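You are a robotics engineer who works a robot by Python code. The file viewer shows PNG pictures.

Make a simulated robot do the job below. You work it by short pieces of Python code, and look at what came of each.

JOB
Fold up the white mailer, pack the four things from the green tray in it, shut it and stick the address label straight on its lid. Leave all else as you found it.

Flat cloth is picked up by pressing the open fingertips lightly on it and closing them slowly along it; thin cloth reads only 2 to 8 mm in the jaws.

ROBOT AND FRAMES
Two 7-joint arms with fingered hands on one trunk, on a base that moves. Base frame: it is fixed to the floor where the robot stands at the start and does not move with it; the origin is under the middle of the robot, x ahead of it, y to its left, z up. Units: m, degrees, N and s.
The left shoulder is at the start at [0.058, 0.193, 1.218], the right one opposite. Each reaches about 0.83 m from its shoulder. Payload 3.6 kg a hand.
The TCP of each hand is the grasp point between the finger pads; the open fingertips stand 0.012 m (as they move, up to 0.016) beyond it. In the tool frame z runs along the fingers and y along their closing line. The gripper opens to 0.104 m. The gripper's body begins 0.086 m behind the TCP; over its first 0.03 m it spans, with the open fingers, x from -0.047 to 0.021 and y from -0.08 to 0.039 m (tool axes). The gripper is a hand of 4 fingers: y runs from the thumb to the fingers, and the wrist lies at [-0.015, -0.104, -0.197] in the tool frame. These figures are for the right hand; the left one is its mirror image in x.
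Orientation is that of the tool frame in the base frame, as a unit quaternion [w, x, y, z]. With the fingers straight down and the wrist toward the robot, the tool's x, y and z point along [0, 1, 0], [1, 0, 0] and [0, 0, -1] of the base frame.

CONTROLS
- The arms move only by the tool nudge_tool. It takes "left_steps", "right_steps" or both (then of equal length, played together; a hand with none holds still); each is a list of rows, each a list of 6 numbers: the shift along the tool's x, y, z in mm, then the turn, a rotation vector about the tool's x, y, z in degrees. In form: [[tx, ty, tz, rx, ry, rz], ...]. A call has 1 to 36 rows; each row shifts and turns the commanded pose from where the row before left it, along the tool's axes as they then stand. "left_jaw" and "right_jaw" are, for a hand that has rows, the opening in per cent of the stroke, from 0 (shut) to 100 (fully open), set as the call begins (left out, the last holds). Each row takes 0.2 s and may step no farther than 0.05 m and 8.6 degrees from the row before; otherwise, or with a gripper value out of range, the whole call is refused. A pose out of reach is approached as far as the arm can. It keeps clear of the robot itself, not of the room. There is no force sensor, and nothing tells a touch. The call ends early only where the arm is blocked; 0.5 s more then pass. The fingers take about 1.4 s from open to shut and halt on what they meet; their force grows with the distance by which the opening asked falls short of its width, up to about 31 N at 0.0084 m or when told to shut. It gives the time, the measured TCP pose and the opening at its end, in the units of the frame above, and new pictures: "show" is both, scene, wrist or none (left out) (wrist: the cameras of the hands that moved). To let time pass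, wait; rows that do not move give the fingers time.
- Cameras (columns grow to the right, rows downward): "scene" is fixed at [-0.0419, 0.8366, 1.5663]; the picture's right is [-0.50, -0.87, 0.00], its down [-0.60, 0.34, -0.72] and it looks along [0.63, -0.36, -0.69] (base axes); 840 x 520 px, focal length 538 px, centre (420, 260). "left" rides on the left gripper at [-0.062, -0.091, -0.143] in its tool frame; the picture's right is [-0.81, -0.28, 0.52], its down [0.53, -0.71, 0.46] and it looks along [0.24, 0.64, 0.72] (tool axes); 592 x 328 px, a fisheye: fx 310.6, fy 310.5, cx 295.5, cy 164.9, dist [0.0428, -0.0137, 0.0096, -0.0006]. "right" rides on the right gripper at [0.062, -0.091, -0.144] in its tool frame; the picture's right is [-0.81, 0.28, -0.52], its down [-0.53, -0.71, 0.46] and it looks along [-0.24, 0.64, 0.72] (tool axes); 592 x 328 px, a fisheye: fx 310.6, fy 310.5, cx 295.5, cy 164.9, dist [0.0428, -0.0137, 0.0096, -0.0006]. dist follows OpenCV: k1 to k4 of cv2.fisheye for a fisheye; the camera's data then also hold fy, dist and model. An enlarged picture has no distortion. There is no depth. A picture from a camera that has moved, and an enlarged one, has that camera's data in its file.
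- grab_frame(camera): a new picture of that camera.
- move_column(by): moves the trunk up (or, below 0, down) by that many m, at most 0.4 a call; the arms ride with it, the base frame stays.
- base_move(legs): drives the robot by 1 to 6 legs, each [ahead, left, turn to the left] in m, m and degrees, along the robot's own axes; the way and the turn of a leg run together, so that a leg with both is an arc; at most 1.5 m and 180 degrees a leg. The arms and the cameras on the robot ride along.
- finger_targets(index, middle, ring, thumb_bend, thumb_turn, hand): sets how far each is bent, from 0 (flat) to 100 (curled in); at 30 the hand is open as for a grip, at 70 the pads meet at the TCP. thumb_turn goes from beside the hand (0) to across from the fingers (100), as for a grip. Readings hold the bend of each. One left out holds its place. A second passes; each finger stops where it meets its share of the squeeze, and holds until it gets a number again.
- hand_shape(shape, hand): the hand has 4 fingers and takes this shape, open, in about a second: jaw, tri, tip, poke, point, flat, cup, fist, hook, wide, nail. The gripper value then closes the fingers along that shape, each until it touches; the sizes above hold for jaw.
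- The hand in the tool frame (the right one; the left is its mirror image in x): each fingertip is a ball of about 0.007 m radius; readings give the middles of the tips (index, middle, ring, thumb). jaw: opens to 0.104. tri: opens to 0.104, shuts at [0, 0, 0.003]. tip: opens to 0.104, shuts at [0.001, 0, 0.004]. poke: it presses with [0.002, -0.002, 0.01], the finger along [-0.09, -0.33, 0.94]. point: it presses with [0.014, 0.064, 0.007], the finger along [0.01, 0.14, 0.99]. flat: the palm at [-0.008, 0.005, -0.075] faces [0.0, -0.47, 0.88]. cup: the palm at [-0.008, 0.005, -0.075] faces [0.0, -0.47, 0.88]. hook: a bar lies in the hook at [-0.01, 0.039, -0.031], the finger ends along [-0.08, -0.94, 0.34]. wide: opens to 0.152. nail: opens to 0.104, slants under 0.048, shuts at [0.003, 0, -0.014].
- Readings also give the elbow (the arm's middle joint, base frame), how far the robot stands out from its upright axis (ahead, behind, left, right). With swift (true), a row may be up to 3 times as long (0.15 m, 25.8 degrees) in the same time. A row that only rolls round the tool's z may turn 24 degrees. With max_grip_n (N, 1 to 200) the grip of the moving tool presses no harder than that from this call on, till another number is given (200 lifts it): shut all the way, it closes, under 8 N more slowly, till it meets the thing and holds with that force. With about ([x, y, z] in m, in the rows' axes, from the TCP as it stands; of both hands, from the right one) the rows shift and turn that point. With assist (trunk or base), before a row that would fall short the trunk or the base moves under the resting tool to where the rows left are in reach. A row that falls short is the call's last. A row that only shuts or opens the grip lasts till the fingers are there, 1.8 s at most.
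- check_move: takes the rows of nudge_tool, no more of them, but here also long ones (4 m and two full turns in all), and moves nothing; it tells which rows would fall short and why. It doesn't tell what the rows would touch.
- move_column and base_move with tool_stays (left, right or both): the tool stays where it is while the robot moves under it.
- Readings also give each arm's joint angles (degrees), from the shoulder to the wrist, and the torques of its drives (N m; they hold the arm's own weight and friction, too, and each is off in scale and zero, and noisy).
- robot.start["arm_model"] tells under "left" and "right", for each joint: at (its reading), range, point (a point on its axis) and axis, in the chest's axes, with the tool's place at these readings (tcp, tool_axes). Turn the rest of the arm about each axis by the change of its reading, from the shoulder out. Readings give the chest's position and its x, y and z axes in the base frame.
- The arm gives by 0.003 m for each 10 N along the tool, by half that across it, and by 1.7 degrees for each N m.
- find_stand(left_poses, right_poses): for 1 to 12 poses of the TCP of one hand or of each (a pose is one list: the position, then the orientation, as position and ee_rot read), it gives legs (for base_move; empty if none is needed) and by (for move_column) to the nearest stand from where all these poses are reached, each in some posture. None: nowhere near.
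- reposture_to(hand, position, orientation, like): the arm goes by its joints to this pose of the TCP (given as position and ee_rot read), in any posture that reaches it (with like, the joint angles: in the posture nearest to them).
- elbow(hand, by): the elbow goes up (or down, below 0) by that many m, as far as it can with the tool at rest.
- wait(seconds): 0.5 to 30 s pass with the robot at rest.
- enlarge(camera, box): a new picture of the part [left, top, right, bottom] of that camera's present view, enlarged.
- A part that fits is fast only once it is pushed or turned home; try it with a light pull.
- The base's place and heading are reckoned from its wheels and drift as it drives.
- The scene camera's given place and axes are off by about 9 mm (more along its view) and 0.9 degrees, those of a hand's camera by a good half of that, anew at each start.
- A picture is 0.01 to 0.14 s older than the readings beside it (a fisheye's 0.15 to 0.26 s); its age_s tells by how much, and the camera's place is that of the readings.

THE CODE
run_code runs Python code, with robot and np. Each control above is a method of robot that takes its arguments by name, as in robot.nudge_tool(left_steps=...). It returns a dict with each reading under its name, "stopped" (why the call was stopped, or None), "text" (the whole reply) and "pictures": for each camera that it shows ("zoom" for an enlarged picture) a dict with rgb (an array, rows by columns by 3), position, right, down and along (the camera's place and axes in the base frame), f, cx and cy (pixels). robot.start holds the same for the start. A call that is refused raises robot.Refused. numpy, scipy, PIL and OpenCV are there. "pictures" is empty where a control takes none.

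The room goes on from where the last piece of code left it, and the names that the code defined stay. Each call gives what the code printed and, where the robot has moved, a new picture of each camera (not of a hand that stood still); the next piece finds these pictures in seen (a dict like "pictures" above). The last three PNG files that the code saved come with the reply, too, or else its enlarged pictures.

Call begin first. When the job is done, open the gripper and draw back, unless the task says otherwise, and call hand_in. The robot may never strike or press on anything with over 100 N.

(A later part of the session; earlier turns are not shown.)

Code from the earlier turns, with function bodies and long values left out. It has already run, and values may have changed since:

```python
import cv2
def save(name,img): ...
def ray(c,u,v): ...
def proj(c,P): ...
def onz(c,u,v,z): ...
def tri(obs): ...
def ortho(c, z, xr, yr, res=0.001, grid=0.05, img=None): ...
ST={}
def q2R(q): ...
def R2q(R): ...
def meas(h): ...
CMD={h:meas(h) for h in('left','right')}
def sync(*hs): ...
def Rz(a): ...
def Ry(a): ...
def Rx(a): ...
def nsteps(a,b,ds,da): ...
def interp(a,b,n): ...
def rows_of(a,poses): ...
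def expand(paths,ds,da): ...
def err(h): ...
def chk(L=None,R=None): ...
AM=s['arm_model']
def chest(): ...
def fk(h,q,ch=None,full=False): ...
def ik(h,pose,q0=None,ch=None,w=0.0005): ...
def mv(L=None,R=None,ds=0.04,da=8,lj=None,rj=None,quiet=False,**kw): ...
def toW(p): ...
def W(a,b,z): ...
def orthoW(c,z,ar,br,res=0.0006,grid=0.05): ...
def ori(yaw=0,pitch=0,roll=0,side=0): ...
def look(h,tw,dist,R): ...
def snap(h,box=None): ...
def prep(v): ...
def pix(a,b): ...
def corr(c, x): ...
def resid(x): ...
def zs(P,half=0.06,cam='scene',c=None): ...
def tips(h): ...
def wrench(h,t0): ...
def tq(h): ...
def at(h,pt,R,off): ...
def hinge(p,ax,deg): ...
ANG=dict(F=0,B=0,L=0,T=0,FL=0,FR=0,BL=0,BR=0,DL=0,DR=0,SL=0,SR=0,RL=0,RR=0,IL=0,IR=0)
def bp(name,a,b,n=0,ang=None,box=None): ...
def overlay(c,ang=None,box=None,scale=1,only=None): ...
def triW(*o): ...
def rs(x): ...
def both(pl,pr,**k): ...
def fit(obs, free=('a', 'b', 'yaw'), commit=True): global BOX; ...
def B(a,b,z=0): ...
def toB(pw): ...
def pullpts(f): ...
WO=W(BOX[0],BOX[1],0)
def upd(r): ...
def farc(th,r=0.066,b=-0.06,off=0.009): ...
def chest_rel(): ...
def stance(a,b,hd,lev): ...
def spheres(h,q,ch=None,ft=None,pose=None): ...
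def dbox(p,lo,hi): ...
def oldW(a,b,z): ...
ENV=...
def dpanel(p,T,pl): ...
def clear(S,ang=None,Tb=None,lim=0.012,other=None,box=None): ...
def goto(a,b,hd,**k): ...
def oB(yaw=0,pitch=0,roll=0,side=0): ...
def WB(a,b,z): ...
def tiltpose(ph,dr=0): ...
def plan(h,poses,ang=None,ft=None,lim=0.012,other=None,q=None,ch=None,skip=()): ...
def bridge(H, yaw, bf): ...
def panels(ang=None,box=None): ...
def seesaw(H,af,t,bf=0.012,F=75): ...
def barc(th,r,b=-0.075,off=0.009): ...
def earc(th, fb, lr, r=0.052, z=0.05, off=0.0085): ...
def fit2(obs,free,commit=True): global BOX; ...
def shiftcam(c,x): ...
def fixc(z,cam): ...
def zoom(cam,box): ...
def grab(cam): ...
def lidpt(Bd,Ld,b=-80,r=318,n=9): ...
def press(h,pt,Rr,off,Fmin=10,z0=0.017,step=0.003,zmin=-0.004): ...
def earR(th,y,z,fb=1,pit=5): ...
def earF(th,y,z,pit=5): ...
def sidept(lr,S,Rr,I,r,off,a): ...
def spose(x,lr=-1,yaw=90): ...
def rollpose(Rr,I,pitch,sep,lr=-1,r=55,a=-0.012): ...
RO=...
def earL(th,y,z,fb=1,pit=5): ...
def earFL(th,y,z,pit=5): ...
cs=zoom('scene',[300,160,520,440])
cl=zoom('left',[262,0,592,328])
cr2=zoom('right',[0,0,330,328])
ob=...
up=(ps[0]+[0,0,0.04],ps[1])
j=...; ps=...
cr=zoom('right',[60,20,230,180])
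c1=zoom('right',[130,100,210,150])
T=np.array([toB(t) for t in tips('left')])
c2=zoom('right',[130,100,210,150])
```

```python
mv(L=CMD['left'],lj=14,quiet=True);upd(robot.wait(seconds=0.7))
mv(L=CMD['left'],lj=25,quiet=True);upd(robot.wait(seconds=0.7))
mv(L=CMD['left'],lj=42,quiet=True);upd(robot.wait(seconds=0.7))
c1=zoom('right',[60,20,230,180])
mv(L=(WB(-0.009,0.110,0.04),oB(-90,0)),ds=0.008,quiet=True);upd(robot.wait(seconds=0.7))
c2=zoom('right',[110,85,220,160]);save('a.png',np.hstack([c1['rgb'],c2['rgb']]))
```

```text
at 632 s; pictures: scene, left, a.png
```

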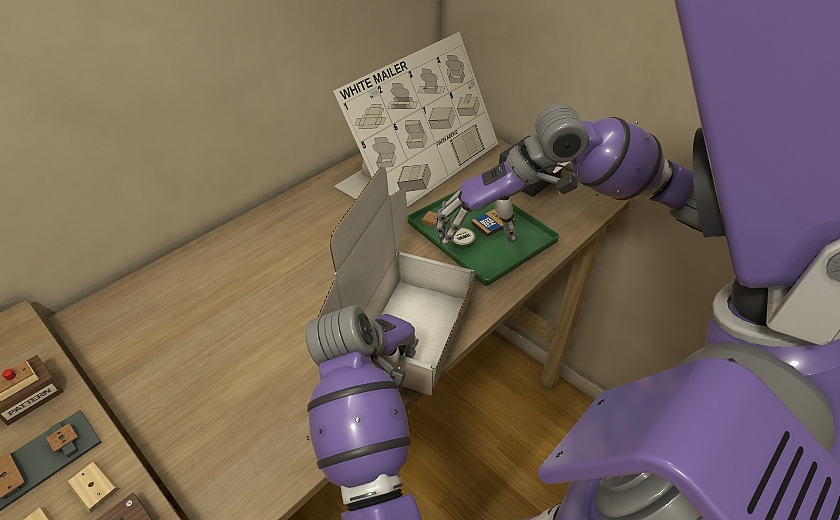

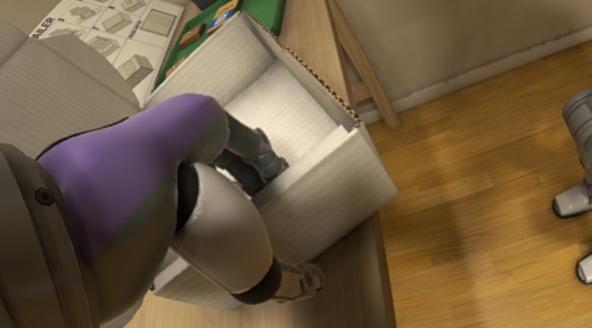

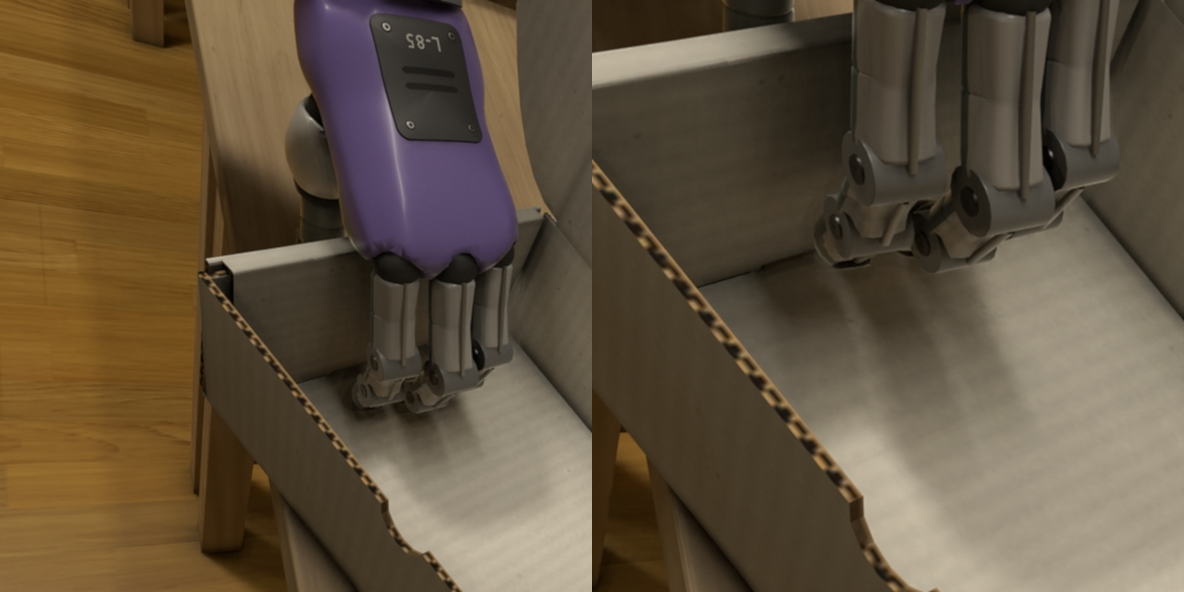

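```python
mv(L=[(WB(-0.009,0.110,0.11),oB(-90,0)),(WB(-0.10,0.22,0.2),oB(-55,5))],ds=0.02)
upd(robot.wait(seconds=0.7))
ANG.update(SL=90,RL=90,IL=90,F=86)
BOX=[0.037,-0.137,23]
c2=zoom('right',[100,60,230,160]);cs=zoom('scene',[300,150,500,420]);cl=zoom('left',[262,0,592,328]);cr=zoom('right',[0,0,330,328])
save('a.png',np.hstack([c2['rgb'][:520],overlay(cs)]));save('b.png',np.hstack([overlay(cl),overlay(cr)]))
```

```text
STOPPED None
left err [ 20.4298  -6.5251 -10.5   ] [ 0.1952  0.134  -4.7525] [46.9, 38.9, -2.0, 143.9, 64.2, -99.2, 7.2]
Traceback (most recent call last):
  File "code100", line 2, in <module>
    mv(L=[(WB(-0.009,0.110,0.11),oB(-90,0)),(WB(-0.10,0.22,0.2),oB(-55,5))],ds=0.02)
    ~~^^^^^^^^^^^^^^^^^^^^^^^^^^^^^^^^^^^^^^^^^^^^^^^^^^^^^^^^^^^^^^^^^^^^^^^^^^^^^^
  File "code9", line 21, in mv
    sync(*seq); raise RuntimeError('stopped')
                ^^^^^^^^^^^^^^^^^^^^^^^^^^^^^
RuntimeError: stopped
at 635 s; pictures: scene, left
```

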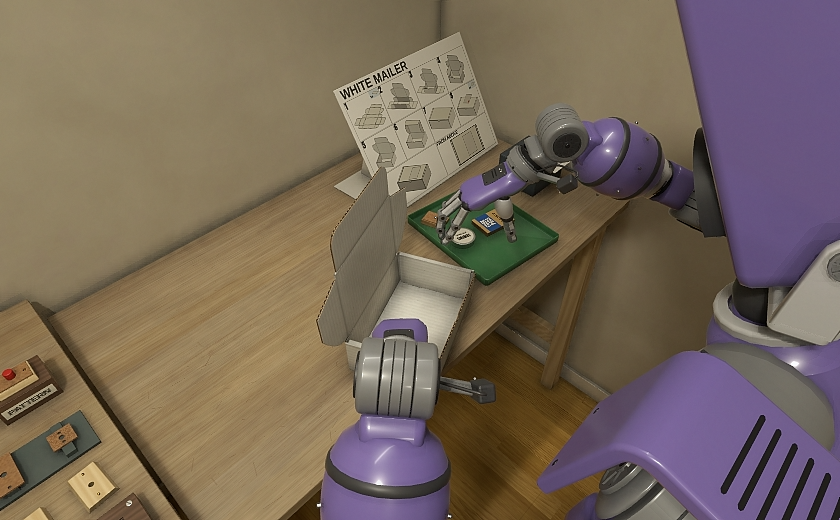

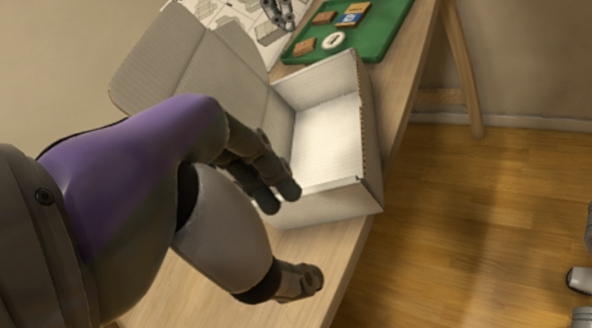

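```python
ANG.update(SL=90,RL=90,IL=90,F=86)
BOX=[0.037,-0.137,23]
c2=zoom('right',[100,60,230,160]);cs=zoom('scene',[300,150,500,420]);cl=zoom('left',[262,0,592,328]);cr=zoom('right',[0,0,330,328])
save('a.png',np.hstack([c2['rgb'][:520],overlay(cs)]));save('b.png',np.hstack([overlay(cl),overlay(cr)]))
```

```text
at 635 s; pictures: a.png, b.png
```

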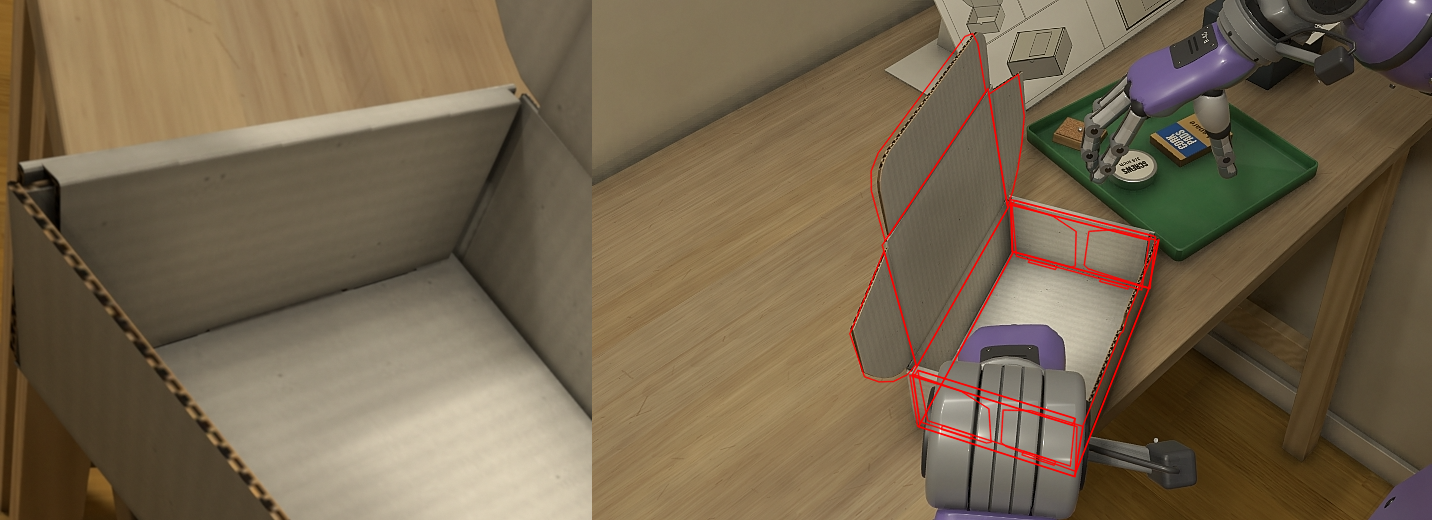

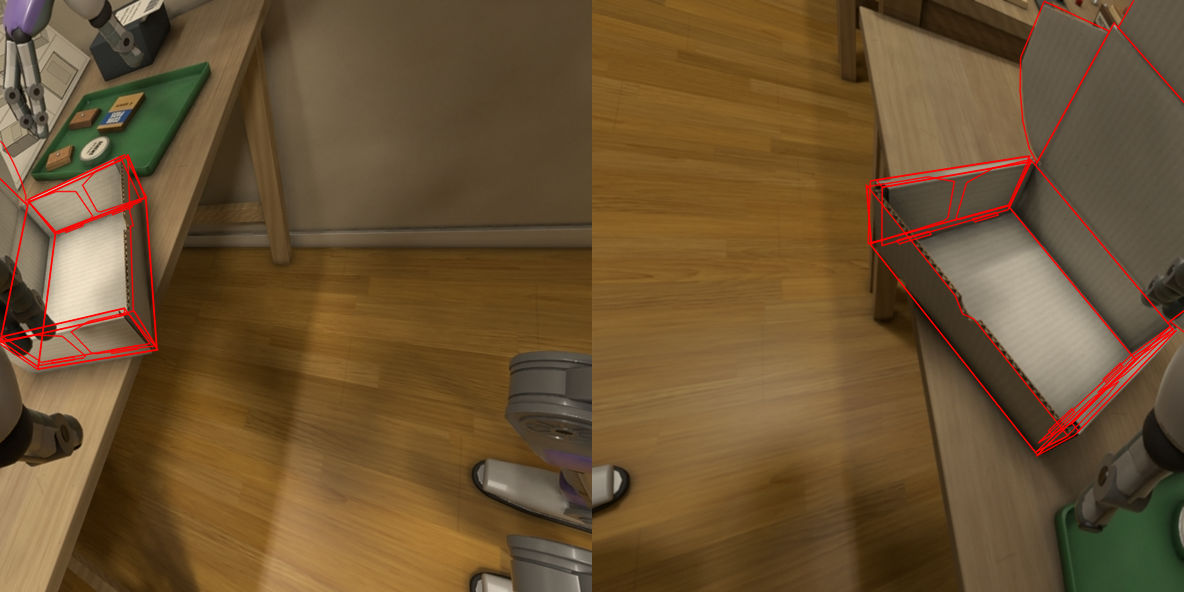

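```python
mv(L=(W(-0.08,0.2,0.19),ori(-35,10)),ds=0.025)
mv(R=[(WB(-0.079,0.005,0.13),oB(8,3))],rj=45,ds=0.02)
mv(R=(WB(-0.079,0.005,0.058),oB(8,3)),ds=0.015)
mv(R=CMD['right'],rj=0,max_grip_n=10,quiet=True);upd(robot.wait(seconds=1.3));print(ST['right_fingertips'])
b0=list(BOX);path=[]
for f in np.linspace(0.125,1,8):
    BOX=[b0[0]+(0.05-b0[0])*f,b0[1]+(-0.11-b0[1])*f,b0[2]+(0-b0[2])*f]
    path.append((WB(-0.079,0.005,0.058),oB(8,3)))
mv(R=path,ds=0.01,da=3)
mv(R=CMD['right'],rj=45,max_grip_n=200,quiet=True);upd(robot.wait(seconds=1))
mv(R=[(WB(-0.079,0.005,0.13),oB(8,3)),(W(-0.02,-0.25,0.15),ori(0,0))],ds=0.02,rj=100)
upd(robot.wait(seconds=0.5))
cs=zoom('scene',[280,150,560,430]);cl=zoom('left',[262,0,592,328]);cr=zoom('right',[0,0,330,328])
save('a.png',np.hstack([overlay(cl),overlay(cr)]));save('b.png',overlay(cs))
for st in[(-0.5,-0.123,0,-0.05),(-0.44,-0.25,0,-0.05)]:
    plan('right',[look('right',(0.17,-0.45,0),0.3,ori(-15,-5)),(W(0.22,-0.40,0.015),ori(0,0)),(W(0.2,-0.52,0.015),ori(-20,0)),(W(0.07,-0.08,0.015),ori(20,0))],ch=stance(*st),skip=('tray','table','base'))
```

```text
left W [-0.0836  0.2018  0.1875] err [-4.   0.6 -2.5] [ 0.2 -0.  -0.1] w 0.0405 J [29.4, 43.4, 30.8, 125.7, 76.1, -92.2, -18.1]
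right W [-0.0385 -0.1602  0.1301] err [-1.8  2.7  0.1] [-0.1  0.2  0.1] w 0.0451 J [68.8, 32.6, -46.2, 127.0, 37.0, -87.7, 32.7]
right W [-0.0371 -0.1635  0.0587] err [ 0.6 -0.1  0.7] [-0.1  0.2  0.1] w 0.0465 J [60.1, 34.4, -49.4, 122.7, 29.5, -76.6, 30.3]
[[0.0059, 0.0098, 0.0026], [-0.0111, 0.0082, 0.0042], [-0.0276, 0.0051, 0.0002], [0.001, -0.0051, 0.002]]
right W [-0.0293 -0.103   0.0571] err [-0.9  1.8 -0.9] [-0.1 -0.1  0.1] w 0.0035 J [61.3, 16.3, -55.4, 116.6, 6.4, -94.7, 51.3]
right W [-0.0166 -0.2497  0.1503] err [3.1 1.3 0.3] [-0.1 -0.1  0.1] w 0.1039 J [64.0, 30.2, -32.6, 128.2, 25.6, -107.6, 45.0]
  r 0 [71, 45, -17, 79, 38, -82, 18]  {}
  r 1 [83, 21, -29, 42, 33, -54, 3]  {}
  r 2 [82, 28, -26, 40, 27, -54, 17]  {}
  r 3 [67, 7, -47, 86, 15, -74, 28]  {'mid-B': -10, 'idx-B': -9, 'ring-B': -9, 'idxtip-B': -7, 'ring-L': -4, 'midtip-B': -3, 'idx-L': 1}
  r 0 [62, 41, -20, 108, 32, -96, 39]  {}
  r 1 [71, 20, -37, 74, 21, -68, 29]  {}
  r 2 [66, 29, -30, 79, 17, -73, 41]  {}
  r 3 [67, -8, -58, 80, 5, -78, 42]  {'mid-B': -10, 'idx-B': -9, 'ring-B': -9, 'idxtip-B': -7, 'ring-L': -4, 'midtip-B': -3, 'idx-L': 1}
at 653 s; pictures: scene, right, left, a.png, b.png
```

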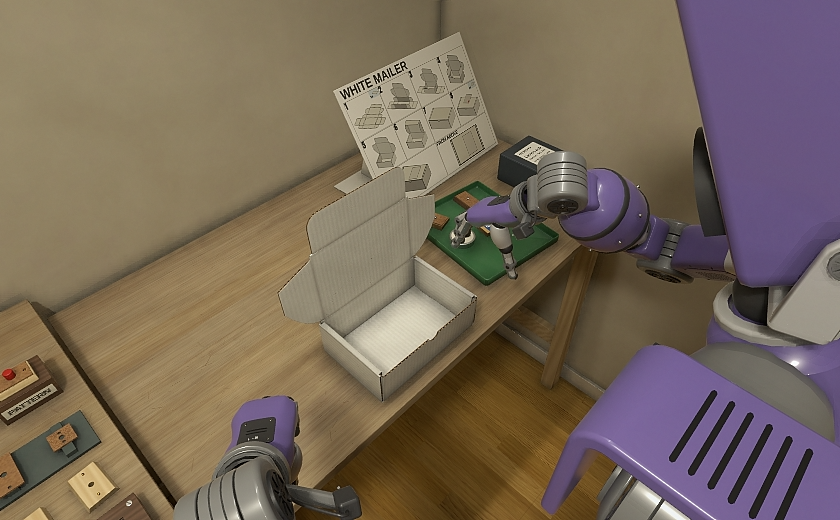

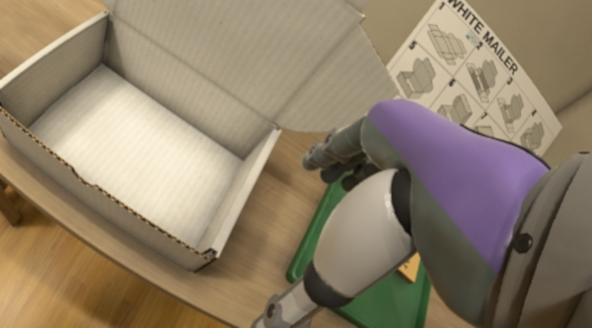

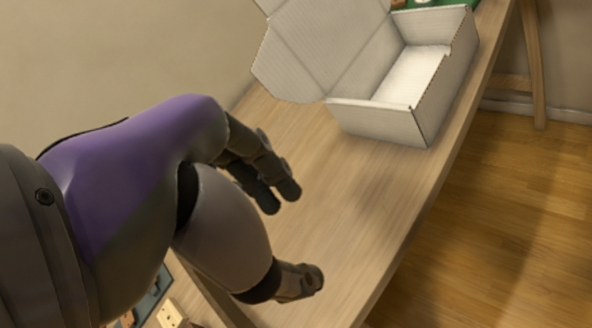

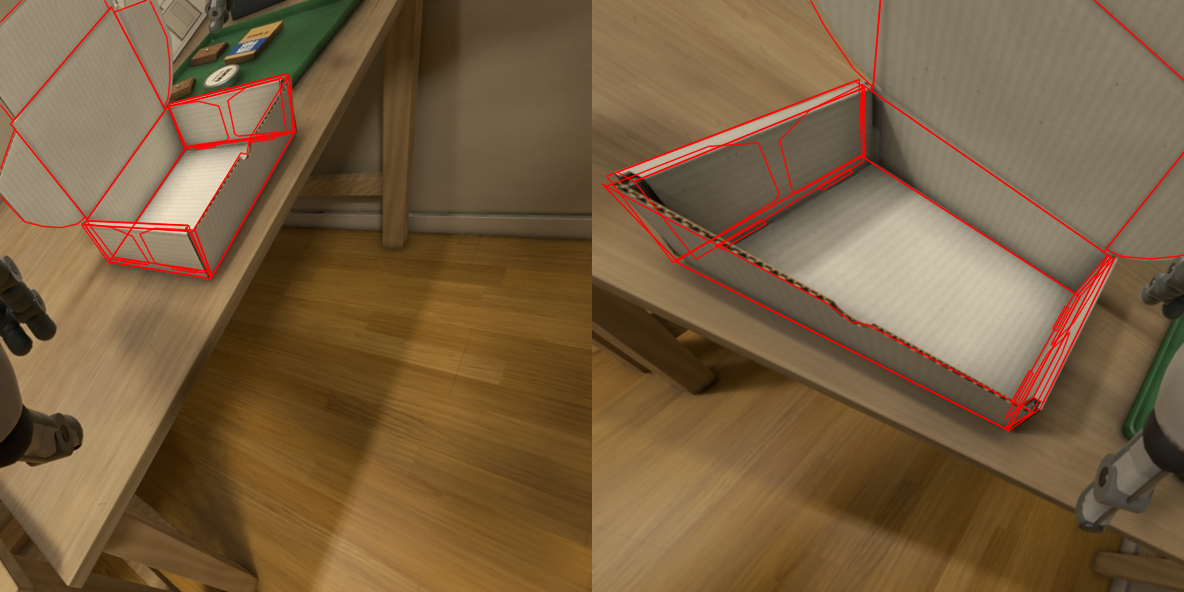

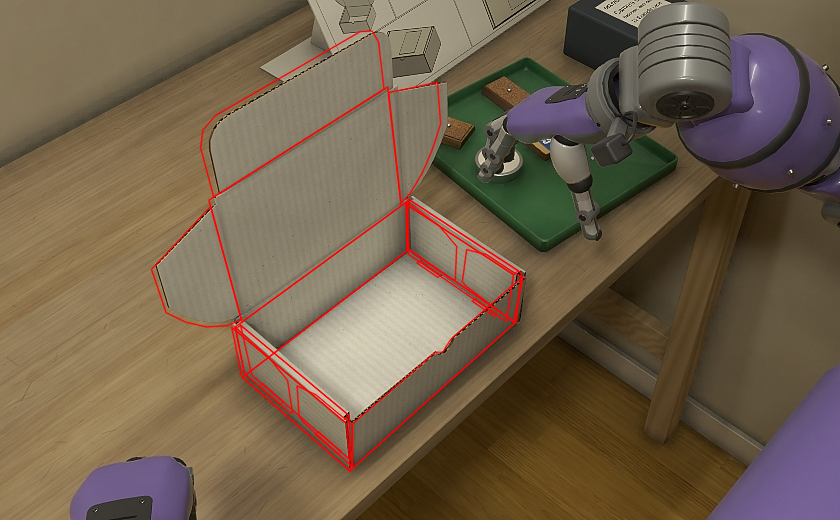

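```python
ENV['rwall']=((-2,-2,-1),(2,-0.785,2));ENV['nb']=((-0.06,0.32,-0.1),(0.6,1.2,0.09))
goto(-0.46,-0.21,0)
V=[look('right',(0.18,-0.46,0),0.30,ori(-15,-3)),look('right',(0.18,-0.46,0),0.30,ori(25,5))]
plan('right',V,lim=0.04)
mv(R=V[0],ds=0.025);upd(robot.wait(seconds=0.7));v1=zs(W(0.18,-0.46,0.01),0.12,'right')
mv(R=V[1],ds=0.025);upd(robot.wait(seconds=0.7));v2=zs(W(0.18,-0.46,0.01),0.12,'right')
save('a.png',np.hstack([v1['rgb'],v2['rgb']]))
save('b.png',np.hstack([orthoW(v,0.018,(0.08,0.28),(-0.58,-0.34),res=0.0004,grid=0.02) for v in(v1,v2)]))
```

```text
base None [-0.4633 -0.2047 -0.7804] -0.5908920174650483
  r 0 [63, 43, -18, 98, 34, -88, 32]  {}
  r 1 [71, 45, -18, 71, 66, -69, -27]  {}
right W [ 0.112  -0.5432  0.1224] err [-0.4 -1.5  1.4] [0.1 0.1 0.1] w 0.1039 J [62.9, 42.8, -17.0, 98.7, 33.5, -88.9, 30.9]
right W [ 0.1654 -0.5736  0.1127] err [-0.7 -0.9 -1. ] [ 0.2  0.1 -0. ] w 0.1039 J [70.5, 43.5, -15.7, 71.6, 64.3, -70.4, -27.5]
at 660 s; pictures: scene, right, left, a.png, b.png
```

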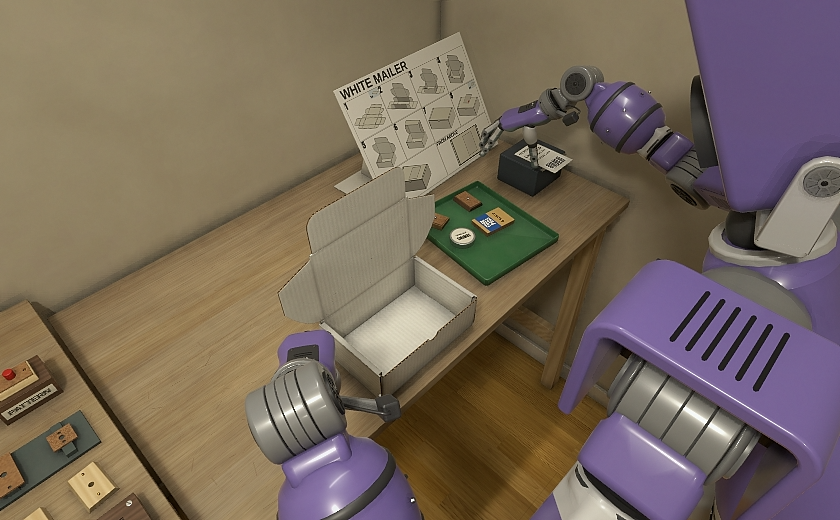

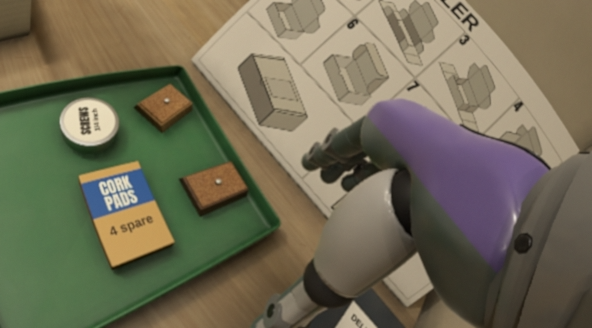

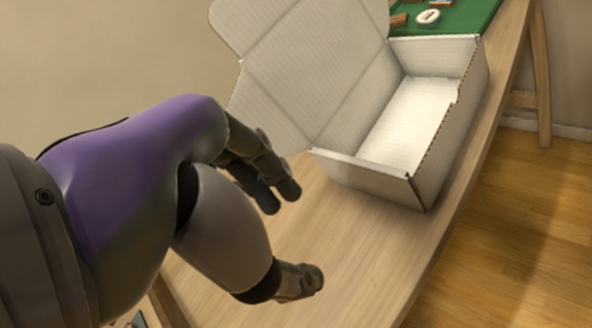

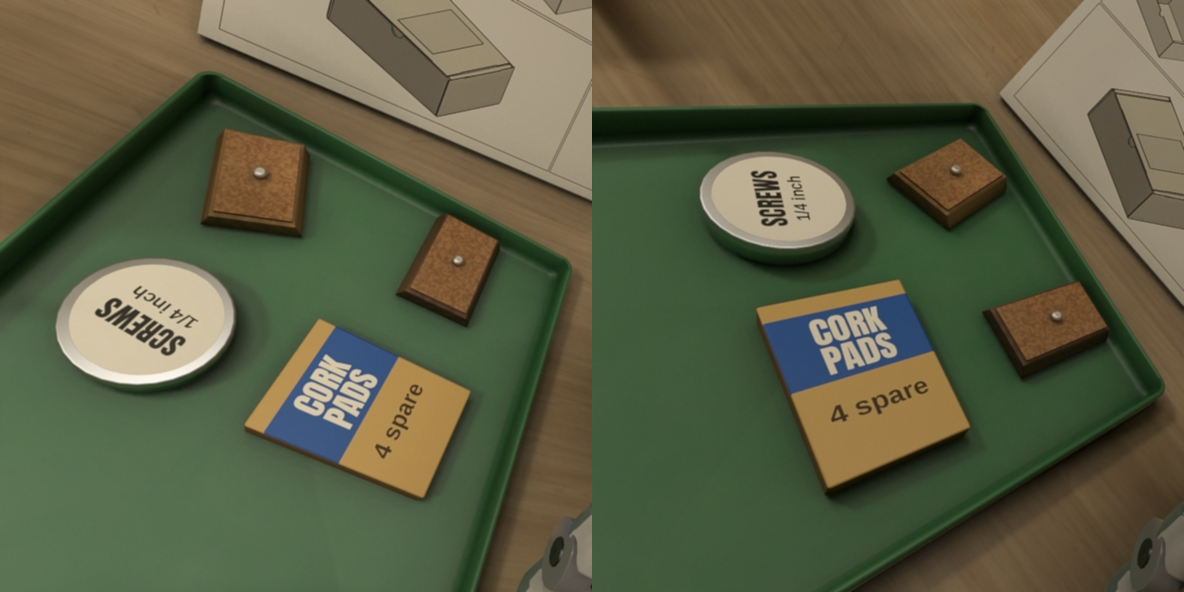

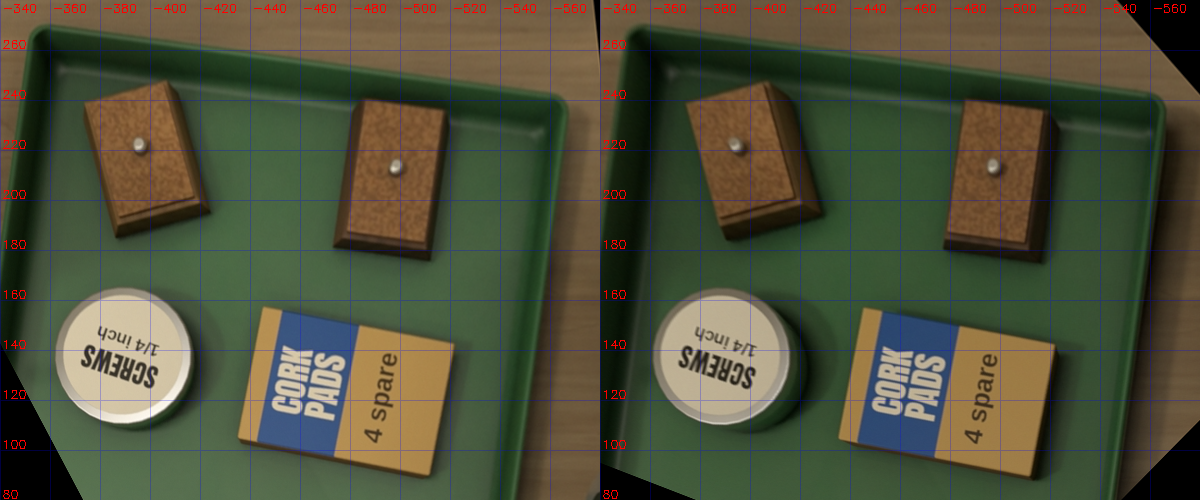

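```python
for n,a,b in[('p1 screw',(260,173),(364,170)),('p1 top',(225,129),(368,138)),('p1 bot',(301,237),(358,229)),('p1 bot',(202,222),(296,178)),('p2 screw',(458,261),(464,316)),('p2 bot',(397,293),(391,311)),('p2 bot',(467,326),(431,377)),('p2 top',(442,213),(486,281)),('pad',(321,319),(307,280)),('pad',(245,427),(164,308)),('pad',(425,496),(236,488)),('pad',(470,392),(378,428)),('tin',(145,320),(185,200)),('tray',(207,72),(388,105)),('tray',(570,263),(572,390))]:
    print(n,triW((v1,*a),(v2,*b)))
```

```text
p1 screw (array([ 220.2, -396.5,   20.2]), [0.0, 0.0])
p1 top (array([ 239.3, -373.7,   17.2]), [0.0, 0.0])
p1 bot (array([ 202.3, -422.5,    6.1]), [0.0005, 0.0005])
p1 bot (array([ 190.8, -383.8,    8.7]), [0.0001, 0.0001])
p2 screw (array([ 211.3, -498.2,   20.5]), [0.0001, 0.0001])
p2 bot (array([ 186.5, -474.3,    9.2]), [0.0002, 0.0002])
p2 bot (array([ 181.4, -514.3,    8.2]), [0.0003, 0.0003])
p2 top (array([ 245.8, -483.6,   10.4]), [0.0005, 0.0005])
pad (array([ 156.9, -446.1,   18.8]), [0.0002, 0.0002])
pad (array([ 104.3, -435.8,   19.1]), [0.0002, 0.0002])
pad (array([  90.2, -512. ,   18.6]), [0.0005, 0.0005])
pad (array([ 142.7, -522.1,   16.1]), [0.0001, 0.0001])
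tin (array([ 136.9, -386.8,   15.2]), [0.0005, 0.0005])
tray (array([ 264.8, -355.5,   21.6]), [0.0, 0.0])
tray (array([ 239.4, -565.6,   18. ]), [0.0004, 0.0004])
at 660 s; pictures: none, as the robot has not moved
```

```python
upd(robot.hand_shape(shape='tri',hand='right'));mv(R=CMD['right'],rj=68,quiet=True);upd(robot.wait(seconds=1));print(ST['right_fingertips'],ST['right_width'])
TRI=np.array(ST['right_fingertips']);GC=np.array([-0.0015,0,0.0035])
G={'pad':((0.1235,-0.479,0.013),ori(-11,0)),'tin':((0.137,-0.388,0.013),ori(-20,0)),'p2':((0.2115,-0.498,0.013),ori(83,0,0,-10)),'p1':((0.2205,-0.3955,0.013),ori(106,0,0,-10))}
Pl=[at('right',B(0.005,0.04,0.012),oB(0,0),GC),at('right',B(0.005,-0.042,0.012),oB(0,0),GC),at('right',B(0.008,0.04,0.025),oB(60,0,0,-10),GC),at('right',B(0.008,-0.042,0.025),oB(60,0,0,-10),GC)]
for st in[(-0.463,-0.205,0,-0.05),(-0.39,-0.25,12,-0.05),(-0.38,-0.27,20,-0.05)]:
    print(st);ch=stance(*st)
    for k,(p,Rr) in G.items(): plan('right',[at('right',p,Rr,GC)],ch=ch,skip=('tray','table'),lim=0.04,q=np.array([60,30,-20,80,60,-70,-20.]))
    plan('right',Pl,ch=ch,skip=('table','base'),lim=0.008,q=np.array([60,20,-40,90,20,-70,20.]))
```

```text
[[0.0087, 0.0417, 0.0035], [-0.0095, 0.042, 0.0038], [-0.0247, -0.0072, -0.0547], [0.0006, -0.0424, 0.0029]] 0.073
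(-0.463, -0.205, 0, -0.05)
  r 0 [53, 30, -18, 94, 19, -76, 29]  {}
  r 0 [58, 17, -25, 91, 2, -84, 43]  {}
  r 0 [100, 19, -28, 4, 72, -78, -114] IKERR 0.027 {}
  r 0 [93, 16, -35, 25, 74, -86, -114] IKERR 0.043 {}
  r 0 [62, -12, -51, 81, -10, -87, 52]  {}
  r 1 [57, 0, -47, 95, -6, -89, 47]  {}
  r 2 [72, 3, -58, 86, 30, -69, -2]  {'idx-IL': 8, 'idx-RL': 8}
  r 3 [69, 16, -54, 97, 36, -69, -6]  {}
(-0.39, -0.25, 12, -0.05)
  r 0 [25, 40, -3, 121, 17, -81, 43]  {}
  r 0 [39, 26, -17, 117, -1, -95, 52]  {}
  r 0 [56, 47, -14, 72, 83, -78, -81]  {}
  r 0 [70, 36, -26, 62, 81, -87, -95]  {'wrist-sheet': 26, 'flange-sheet': 35}
  r 0 [53, -7, -51, 96, -18, -99, 59]  {}
  r 1 [48, 5, -47, 112, -14, -101, 55]  {}
  r 2 [63, 11, -57, 104, 19, -79, 13]  {'idx-IL': 8, 'idx-RL': 8}
  r 3 [59, 24, -53, 117, 24, -78, 11]  {}
(-0.38, -0.27, 20, -0.05)
  r 0 [12, 41, 8, 127, 16, -81, 48]  {}
  r 0 [30, 29, -11, 124, -1, -98, 56]  {}
  r 0 [37, 56, -2, 82, 88, -72, -76]  {}
  r 0 [58, 46, -18, 75, 85, -84, -89]  {'wrist-sheet': 24, 'flange-sheet': 35}
  r 0 [52, -3, -48, 100, -19, -103, 62]  {}
  r 1 [45, 9, -44, 116, -16, -104, 58]  {}
  r 2 [61, 15, -54, 109, 16, -82, 17]  {'idx-IL': 8, 'idx-RL': 8}
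  r 3 [54, 29, -49, 122, 21, -80, 16]  {}
at 664 s; pictures: scene, right
```

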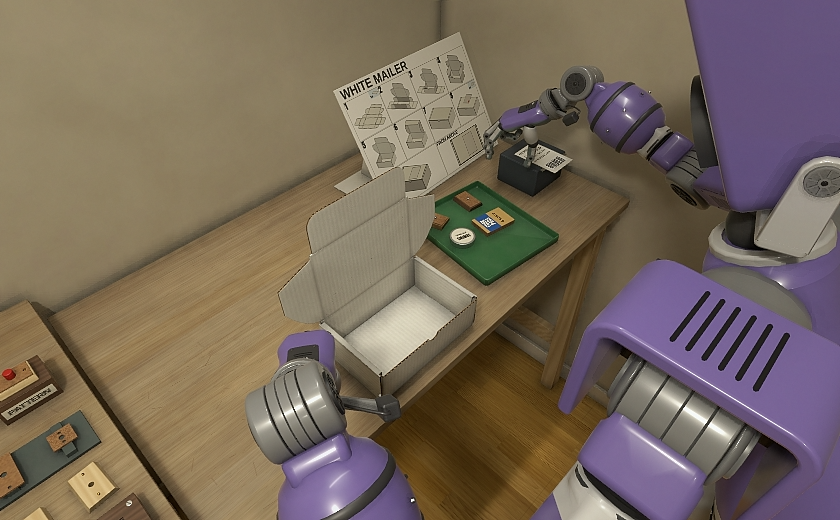

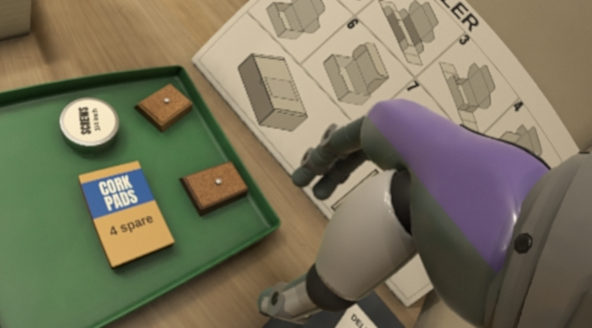

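```python
import inspect
c=grab('scene');save('s.png',c['rgb'])
```

```text
at 664 s; pictures: s.png
```

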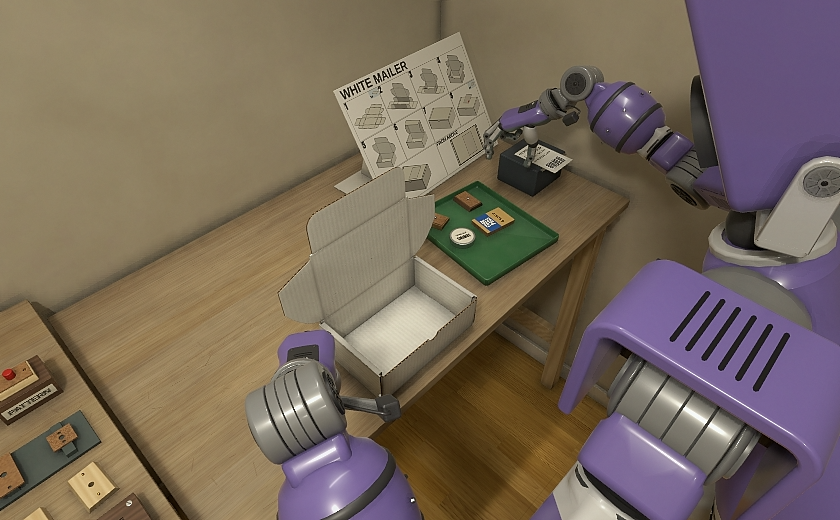

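```python
z=zoom('scene',[325,25,500,200]);save('a.png',z['rgb'])
z=zoom('scene',[420,130,600,290]);save('b.png',z['rgb'])
c=grab('right');save('c.png',cv2.resize(c['rgb'],None,fx=2,fy=2,interpolation=cv2.INTER_CUBIC))
print(ST['right_joint angles'],ST['left_joint angles'],ST['right_fingertips'],GC)
```

```text
[70.5, 43.5, -15.7, 71.6, 64.2, -70.4, -27.4] [29.4, 43.5, 30.7, 125.8, 75.9, -92.2, -18.0] [[0.0087, 0.0417, 0.0035], [-0.0095, 0.042, 0.0038], [-0.0247, -0.0072, -0.0547], [0.0006, -0.0424, 0.0029]] [-0.0015  0.      0.0035]
at 664 s; pictures: a.png, b.png, c.png
```

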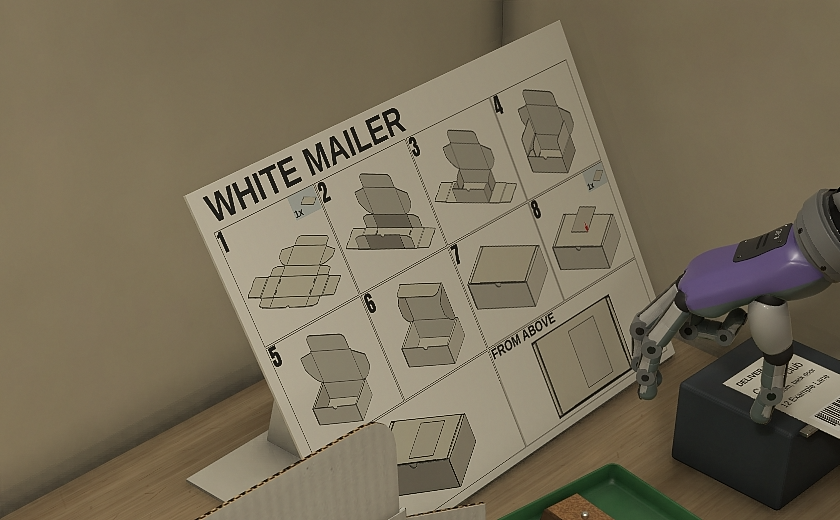

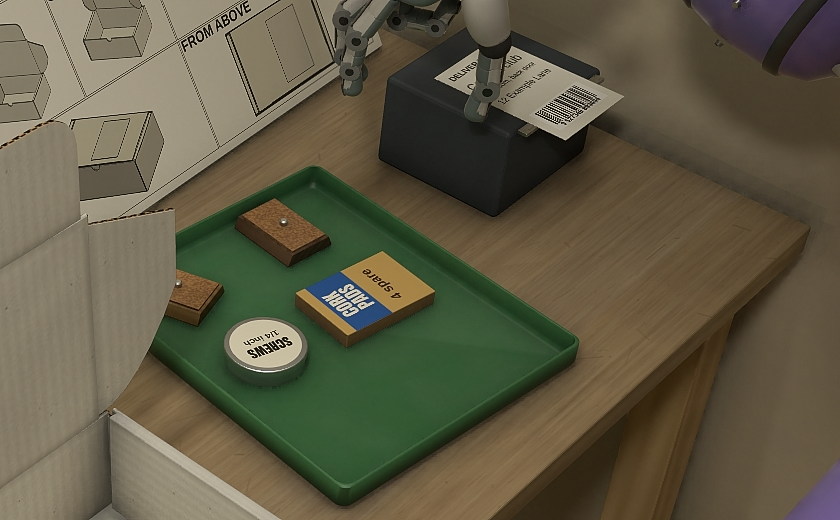

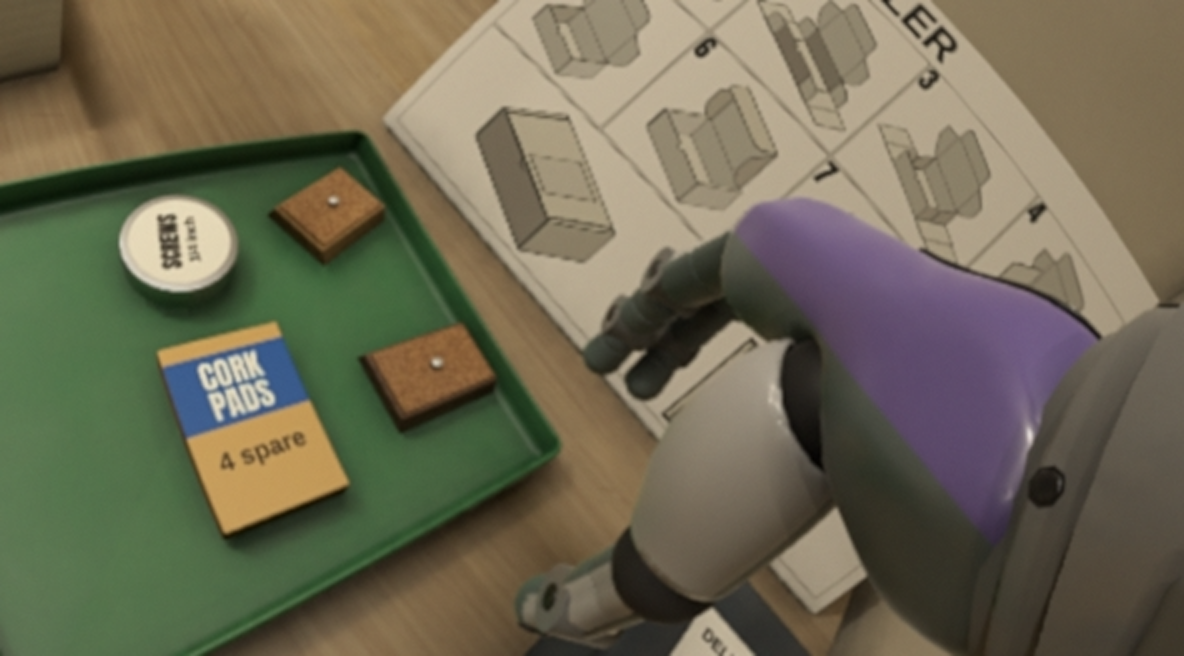

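```python
for uv in((380,160),(495,216),(586,150)):
    print(np.round(toW(onz(z,*uv,WO[2]))*1000))
for zz in (0.05,0.06,0.07,0.08):
    print(zz,[np.round(toW(onz(z,*uv,WO[2]+zz))*1000).tolist() for uv in((385,79),(500,137),(600,72))])
ENV['disp']=((0.08,-0.745,0),(0.225,-0.61,0.075))
def pose_at(pt,R): return at('right',pt,R,GC)
gp,gR=G['pad']
up=lambda p,z:(p[0],p[1],z)
seqp=[pose_at((0.135,-0.52,0.125),ori(5,3)),pose_at(up(gp,0.09),gR),pose_at(up(gp,0.04),gR),pose_at(gp,gR),pose_at(up(gp,0.125),gR),pose_at((0.07,-0.3,0.13),ori(0,0)),pose_at(B(0.0,0.04,0.13),oB(0,0)),pose_at(B(0.005,0.04,0.012),oB(0,0))]
q=plan('right',seqp,other=spheres('left',ST['left_joint angles']),lim=0.02)
```

```text
[ 221. -632.    0.]
[ 116. -634.    0.]
[ 113. -752.    0.]
0.05 [[243.0, -660.0, 50.0], [135.0, -656.0, 50.0], [129.0, -781.0, 50.0]]
0.06 [[235.0, -646.0, 60.0], [128.0, -643.0, 60.0], [122.0, -766.0, 60.0]]
0.07 [[226.0, -633.0, 70.0], [121.0, -629.0, 70.0], [115.0, -751.0, 70.0]]
0.08 [[217.0, -620.0, 80.0], [114.0, -616.0, 80.0], [108.0, -736.0, 80.0]]
  r 0 [64, 44, -18, 96, 44, -77, 13]  {}
  r 1 [62, 37, -23, 101, 27, -85, 34]  {}
  r 2 [58, 36, -25, 97, 24, -78, 35]  {'midtip-tray': 3, 'idxtip-tray': 3, 'thumbtip-tray': 4, 'mid-tray': 19, 'idx-tray': 19}
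  r 3 [56, 35, -25, 94, 22, -73, 35]  {'thumbtip-tray': -21, 'idxtip-tray': -20, 'midtip-tray': -20, 'mid-tray': -8, 'idx-tray': -8, 'thumb-tray': -6, 'midtip-table': 6}
  r 4 [66, 37, -22, 102, 29, -90, 34]  {}
  r 5 [68, 23, -37, 115, 20, -102, 43]  {'idx-DR': 6, 'idxtip-DR': 15}
  r 6 [77, -10, -55, 90, 5, -105, 57]  {}
  r 7 [69, -7, -61, 81, 0, -88, 61]  {'midtip-base': 1, 'idxtip-base': 2, 'thumbtip-base': 2, 'midtip-table': 5, 'idxtip-table': 5, 'thumbtip-table': 6, 'idx-B': 9}
at 664 s; pictures: none, as the robot has not moved
```

```python
ENV['disp']=((0.085,-0.755,0),(0.226,-0.63,0.07))
sync()
mv(R=[pose_at((0.135,-0.53,0.13),ori(8,3)),pose_at(up(gp,0.11),ori(0,0))])
chN=stance(-0.39,-0.25,12,-0.05)
seqp=[pose_at(up(gp,0.11),ori(0,0)),pose_at(up(gp,0.04),gR),pose_at(gp,gR),pose_at(up(gp,0.125),gR),pose_at((0.05,-0.3,0.13),ori(0,0)),pose_at(B(0.0,0.04,0.13),oB(0,0)),pose_at(B(0.005,0.04,0.012),oB(0,0))]
q=plan('right',seqp,lim=0.02,ch=chN,skip=('tray',))
print(AM['right']['range'])
for st in((-0.39,-0.25,12),(-0.42,-0.2,12),(-0.42,-0.15,5),(-0.45,-0.15,0)):
    print(st);q=plan('right',seqp,lim=0.02,ch=stance(*st,-0.05),skip=('tray',))
```

```text
right W [ 0.125  -0.4766  0.114 ] err [1.2 1.3 0.5] [-0.1  0.1 -0.1] w 0.073 J [63.9, 39.3, -21.5, 100.1, 36.0, -83.2, 22.8]
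  r 0 [32, 57, 0, 128, 38, -85, 42]  {}
  r 1 [28, 49, -7, 123, 22, -83, 51]  {}
  r 2 [27, 48, -9, 121, 19, -79, 51]  {'midtip-table': 6, 'idxtip-table': 6, 'thumbtip-table': 7}
  r 3 [38, 53, -3, 129, 32, -96, 50]  {}
  r 4 [68, 42, -49, 141, 27, -113, 74]  {}
  r 5 [99, 6, -82, 105, 36, -110, 98]  {}
  r 6 [90, 6, -92, 96, 25, -96, 101]  {'midtip-base': 1, 'idxtip-base': 2, 'thumbtip-base': 2, 'midtip-table': 5, 'idxtip-table': 5, 'thumbtip-table': 6, 'idx-B': 9}
[[-66.0, 170.0], [-23.0, 147.0], [-147.0, 147.0], [2.0, 144.0], [-164.0, 164.0], [-115.0, 115.0], [-172.0, 172.0]]
(-0.39, -0.25, 12)
  r 0 [32, 57, 0, 128, 38, -85, 42]  {}
  r 1 [28, 49, -7, 123, 22, -83, 51]  {}
  r 2 [27, 48, -9, 121, 19, -79, 51]  {'midtip-table': 6, 'idxtip-table': 6, 'thumbtip-table': 7}
  r 3 [38, 53, -3, 129, 32, -96, 50]  {}
  r 4 [68, 42, -49, 141, 27, -113, 74]  {}
  r 5 [99, 6, -82, 105, 36, -110, 98]  {}
  r 6 [90, 6, -92, 96, 25, -96, 101]  {'midtip-base': 1, 'idxtip-base': 2, 'thumbtip-base': 2, 'midtip-table': 5, 'idxtip-table': 5, 'thumbtip-table': 6, 'idx-B': 9}
(-0.42, -0.2, 12)
  r 0 [30, 60, 4, 118, 44, -78, 34]  {}
  r 1 [28, 52, -2, 115, 29, -76, 44]  {}
  r 2 [27, 50, -3, 112, 26, -72, 44]  {'midtip-table': 6, 'idxtip-table': 6, 'thumbtip-table': 7}
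  r 3 [36, 58, 2, 120, 38, -88, 44]  {}
  r 4 [54, 42, -27, 138, 26, -108, 56]  {}
  r 5 [91, 14, -72, 111, 28, -111, 87]  {}
  r 6 [82, 15, -81, 101, 18, -96, 90]  {'midtip-base': 1, 'idxtip-base': 2, 'thumbtip-base': 2, 'midtip-table': 5, 'idxtip-table': 5, 'thumbtip-table': 6, 'idx-B': 9}
(-0.42, -0.15, 5)
  r 0 [43, 56, -4, 110, 46, -77, 24]  {}
  r 1 [38, 50, -8, 107, 32, -73, 35]  {}
  r 2 [36, 48, -9, 104, 29, -70, 35]  {'midtip-table': 6, 'idxtip-table': 6, 'thumbtip-table': 7}
  r 3 [46, 54, -5, 112, 39, -85, 35]  {}
  r 4 [54, 41, -25, 135, 28, -104, 48]  {}
  r 5 [87, 13, -69, 113, 25, -110, 79]  {}
  r 6 [78, 15, -77, 104, 15, -94, 82]  {'midtip-base': 1, 'idxtip-base': 2, 'thumbtip-base': 2, 'midtip-table': 5, 'idxtip-table': 5, 'thumbtip-table': 6, 'idx-B': 9}
(-0.45, -0.15, 0)
  r 0 [59, 46, -16, 99, 42, -79, 18]  {}
  r 1 [53, 42, -18, 97, 29, -74, 29]  {}
  r 2 [51, 40, -19, 94, 28, -70, 29]  {'midtip-table': 6, 'idxtip-table': 6, 'thumbtip-table': 7}
  r 3 [61, 44, -16, 102, 34, -86, 29]  {}
  r 4 [61, 32, -30, 125, 26, -102, 42]  {}
  r 5 [74, -1, -53, 103, 7, -109, 55]  {}
  r 6 [65, 3, -59, 94, 1, -91, 59]  {'midtip-base': 1, 'idxtip-base': 2, 'thumbtip-base': 2, 'midtip-table': 5, 'idxtip-table': 5, 'thumbtip-table': 6, 'idx-B': 9}
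at 665 s; pictures: scene, right
```

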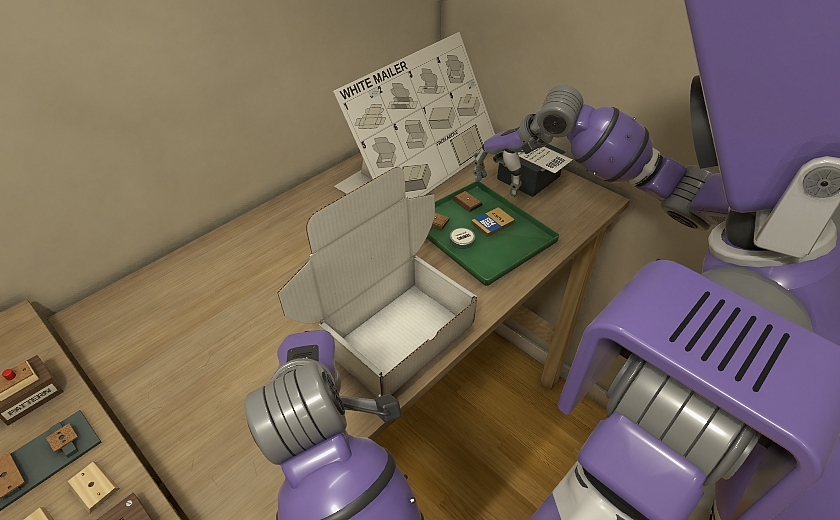

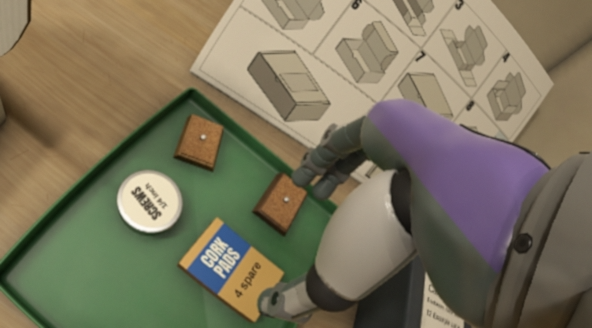

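```python
mv(R=[pose_at(up(gp,0.07),gR),pose_at(up(gp,0.035),gR)],ds=0.025)
print(tips('right'))
c=grab('right');cs=zs(W(*gp),0.09)
def mark(c,pts,scale=1,col=(255,0,0)):
    im=cv2.resize(c['rgb'],None,fx=scale,fy=scale,interpolation=cv2.INTER_CUBIC) if scale!=1 else c['rgb'].copy()
    for p in pts:
        uv=(proj(c,W(*p))[0]+0.5)*scale-0.5
        if np.abs(uv).max()<5000: cv2.circle(im,tuple(np.round(uv).astype(int).tolist()),3,col,-1)
    return im
def rect(cx,cy,la,lb,yaw,z): return [np.array([cx,cy,z])+Rz(yaw)@np.array([sa*la/2,sb*lb/2,0]) for sa,sb in((1,1),(1,-1),(-1,-1),(-1,1))]
pts=rect(gp[0],gp[1],0.054,0.077,-11,0.018)+list(tips('right'))
save('a.png',mark(c,pts,2));save('b.png',mark(cs,pts))
```

```text
right W [ 0.1262 -0.4783  0.0384] err [ 2.5 -0.1 -0.1] [0.2 0.  0.4] w 0.073 J [57.6, 35.7, -24.8, 95.9, 23.7, -76.6, 34.2]
[[ 0.1687 -0.4774  0.0349]
 [ 0.1657 -0.4954  0.0346]
 [ 0.1145 -0.5015  0.093 ]
 [ 0.0846 -0.47    0.0355]]
at 666 s; pictures: scene, right, a.png, b.png
```

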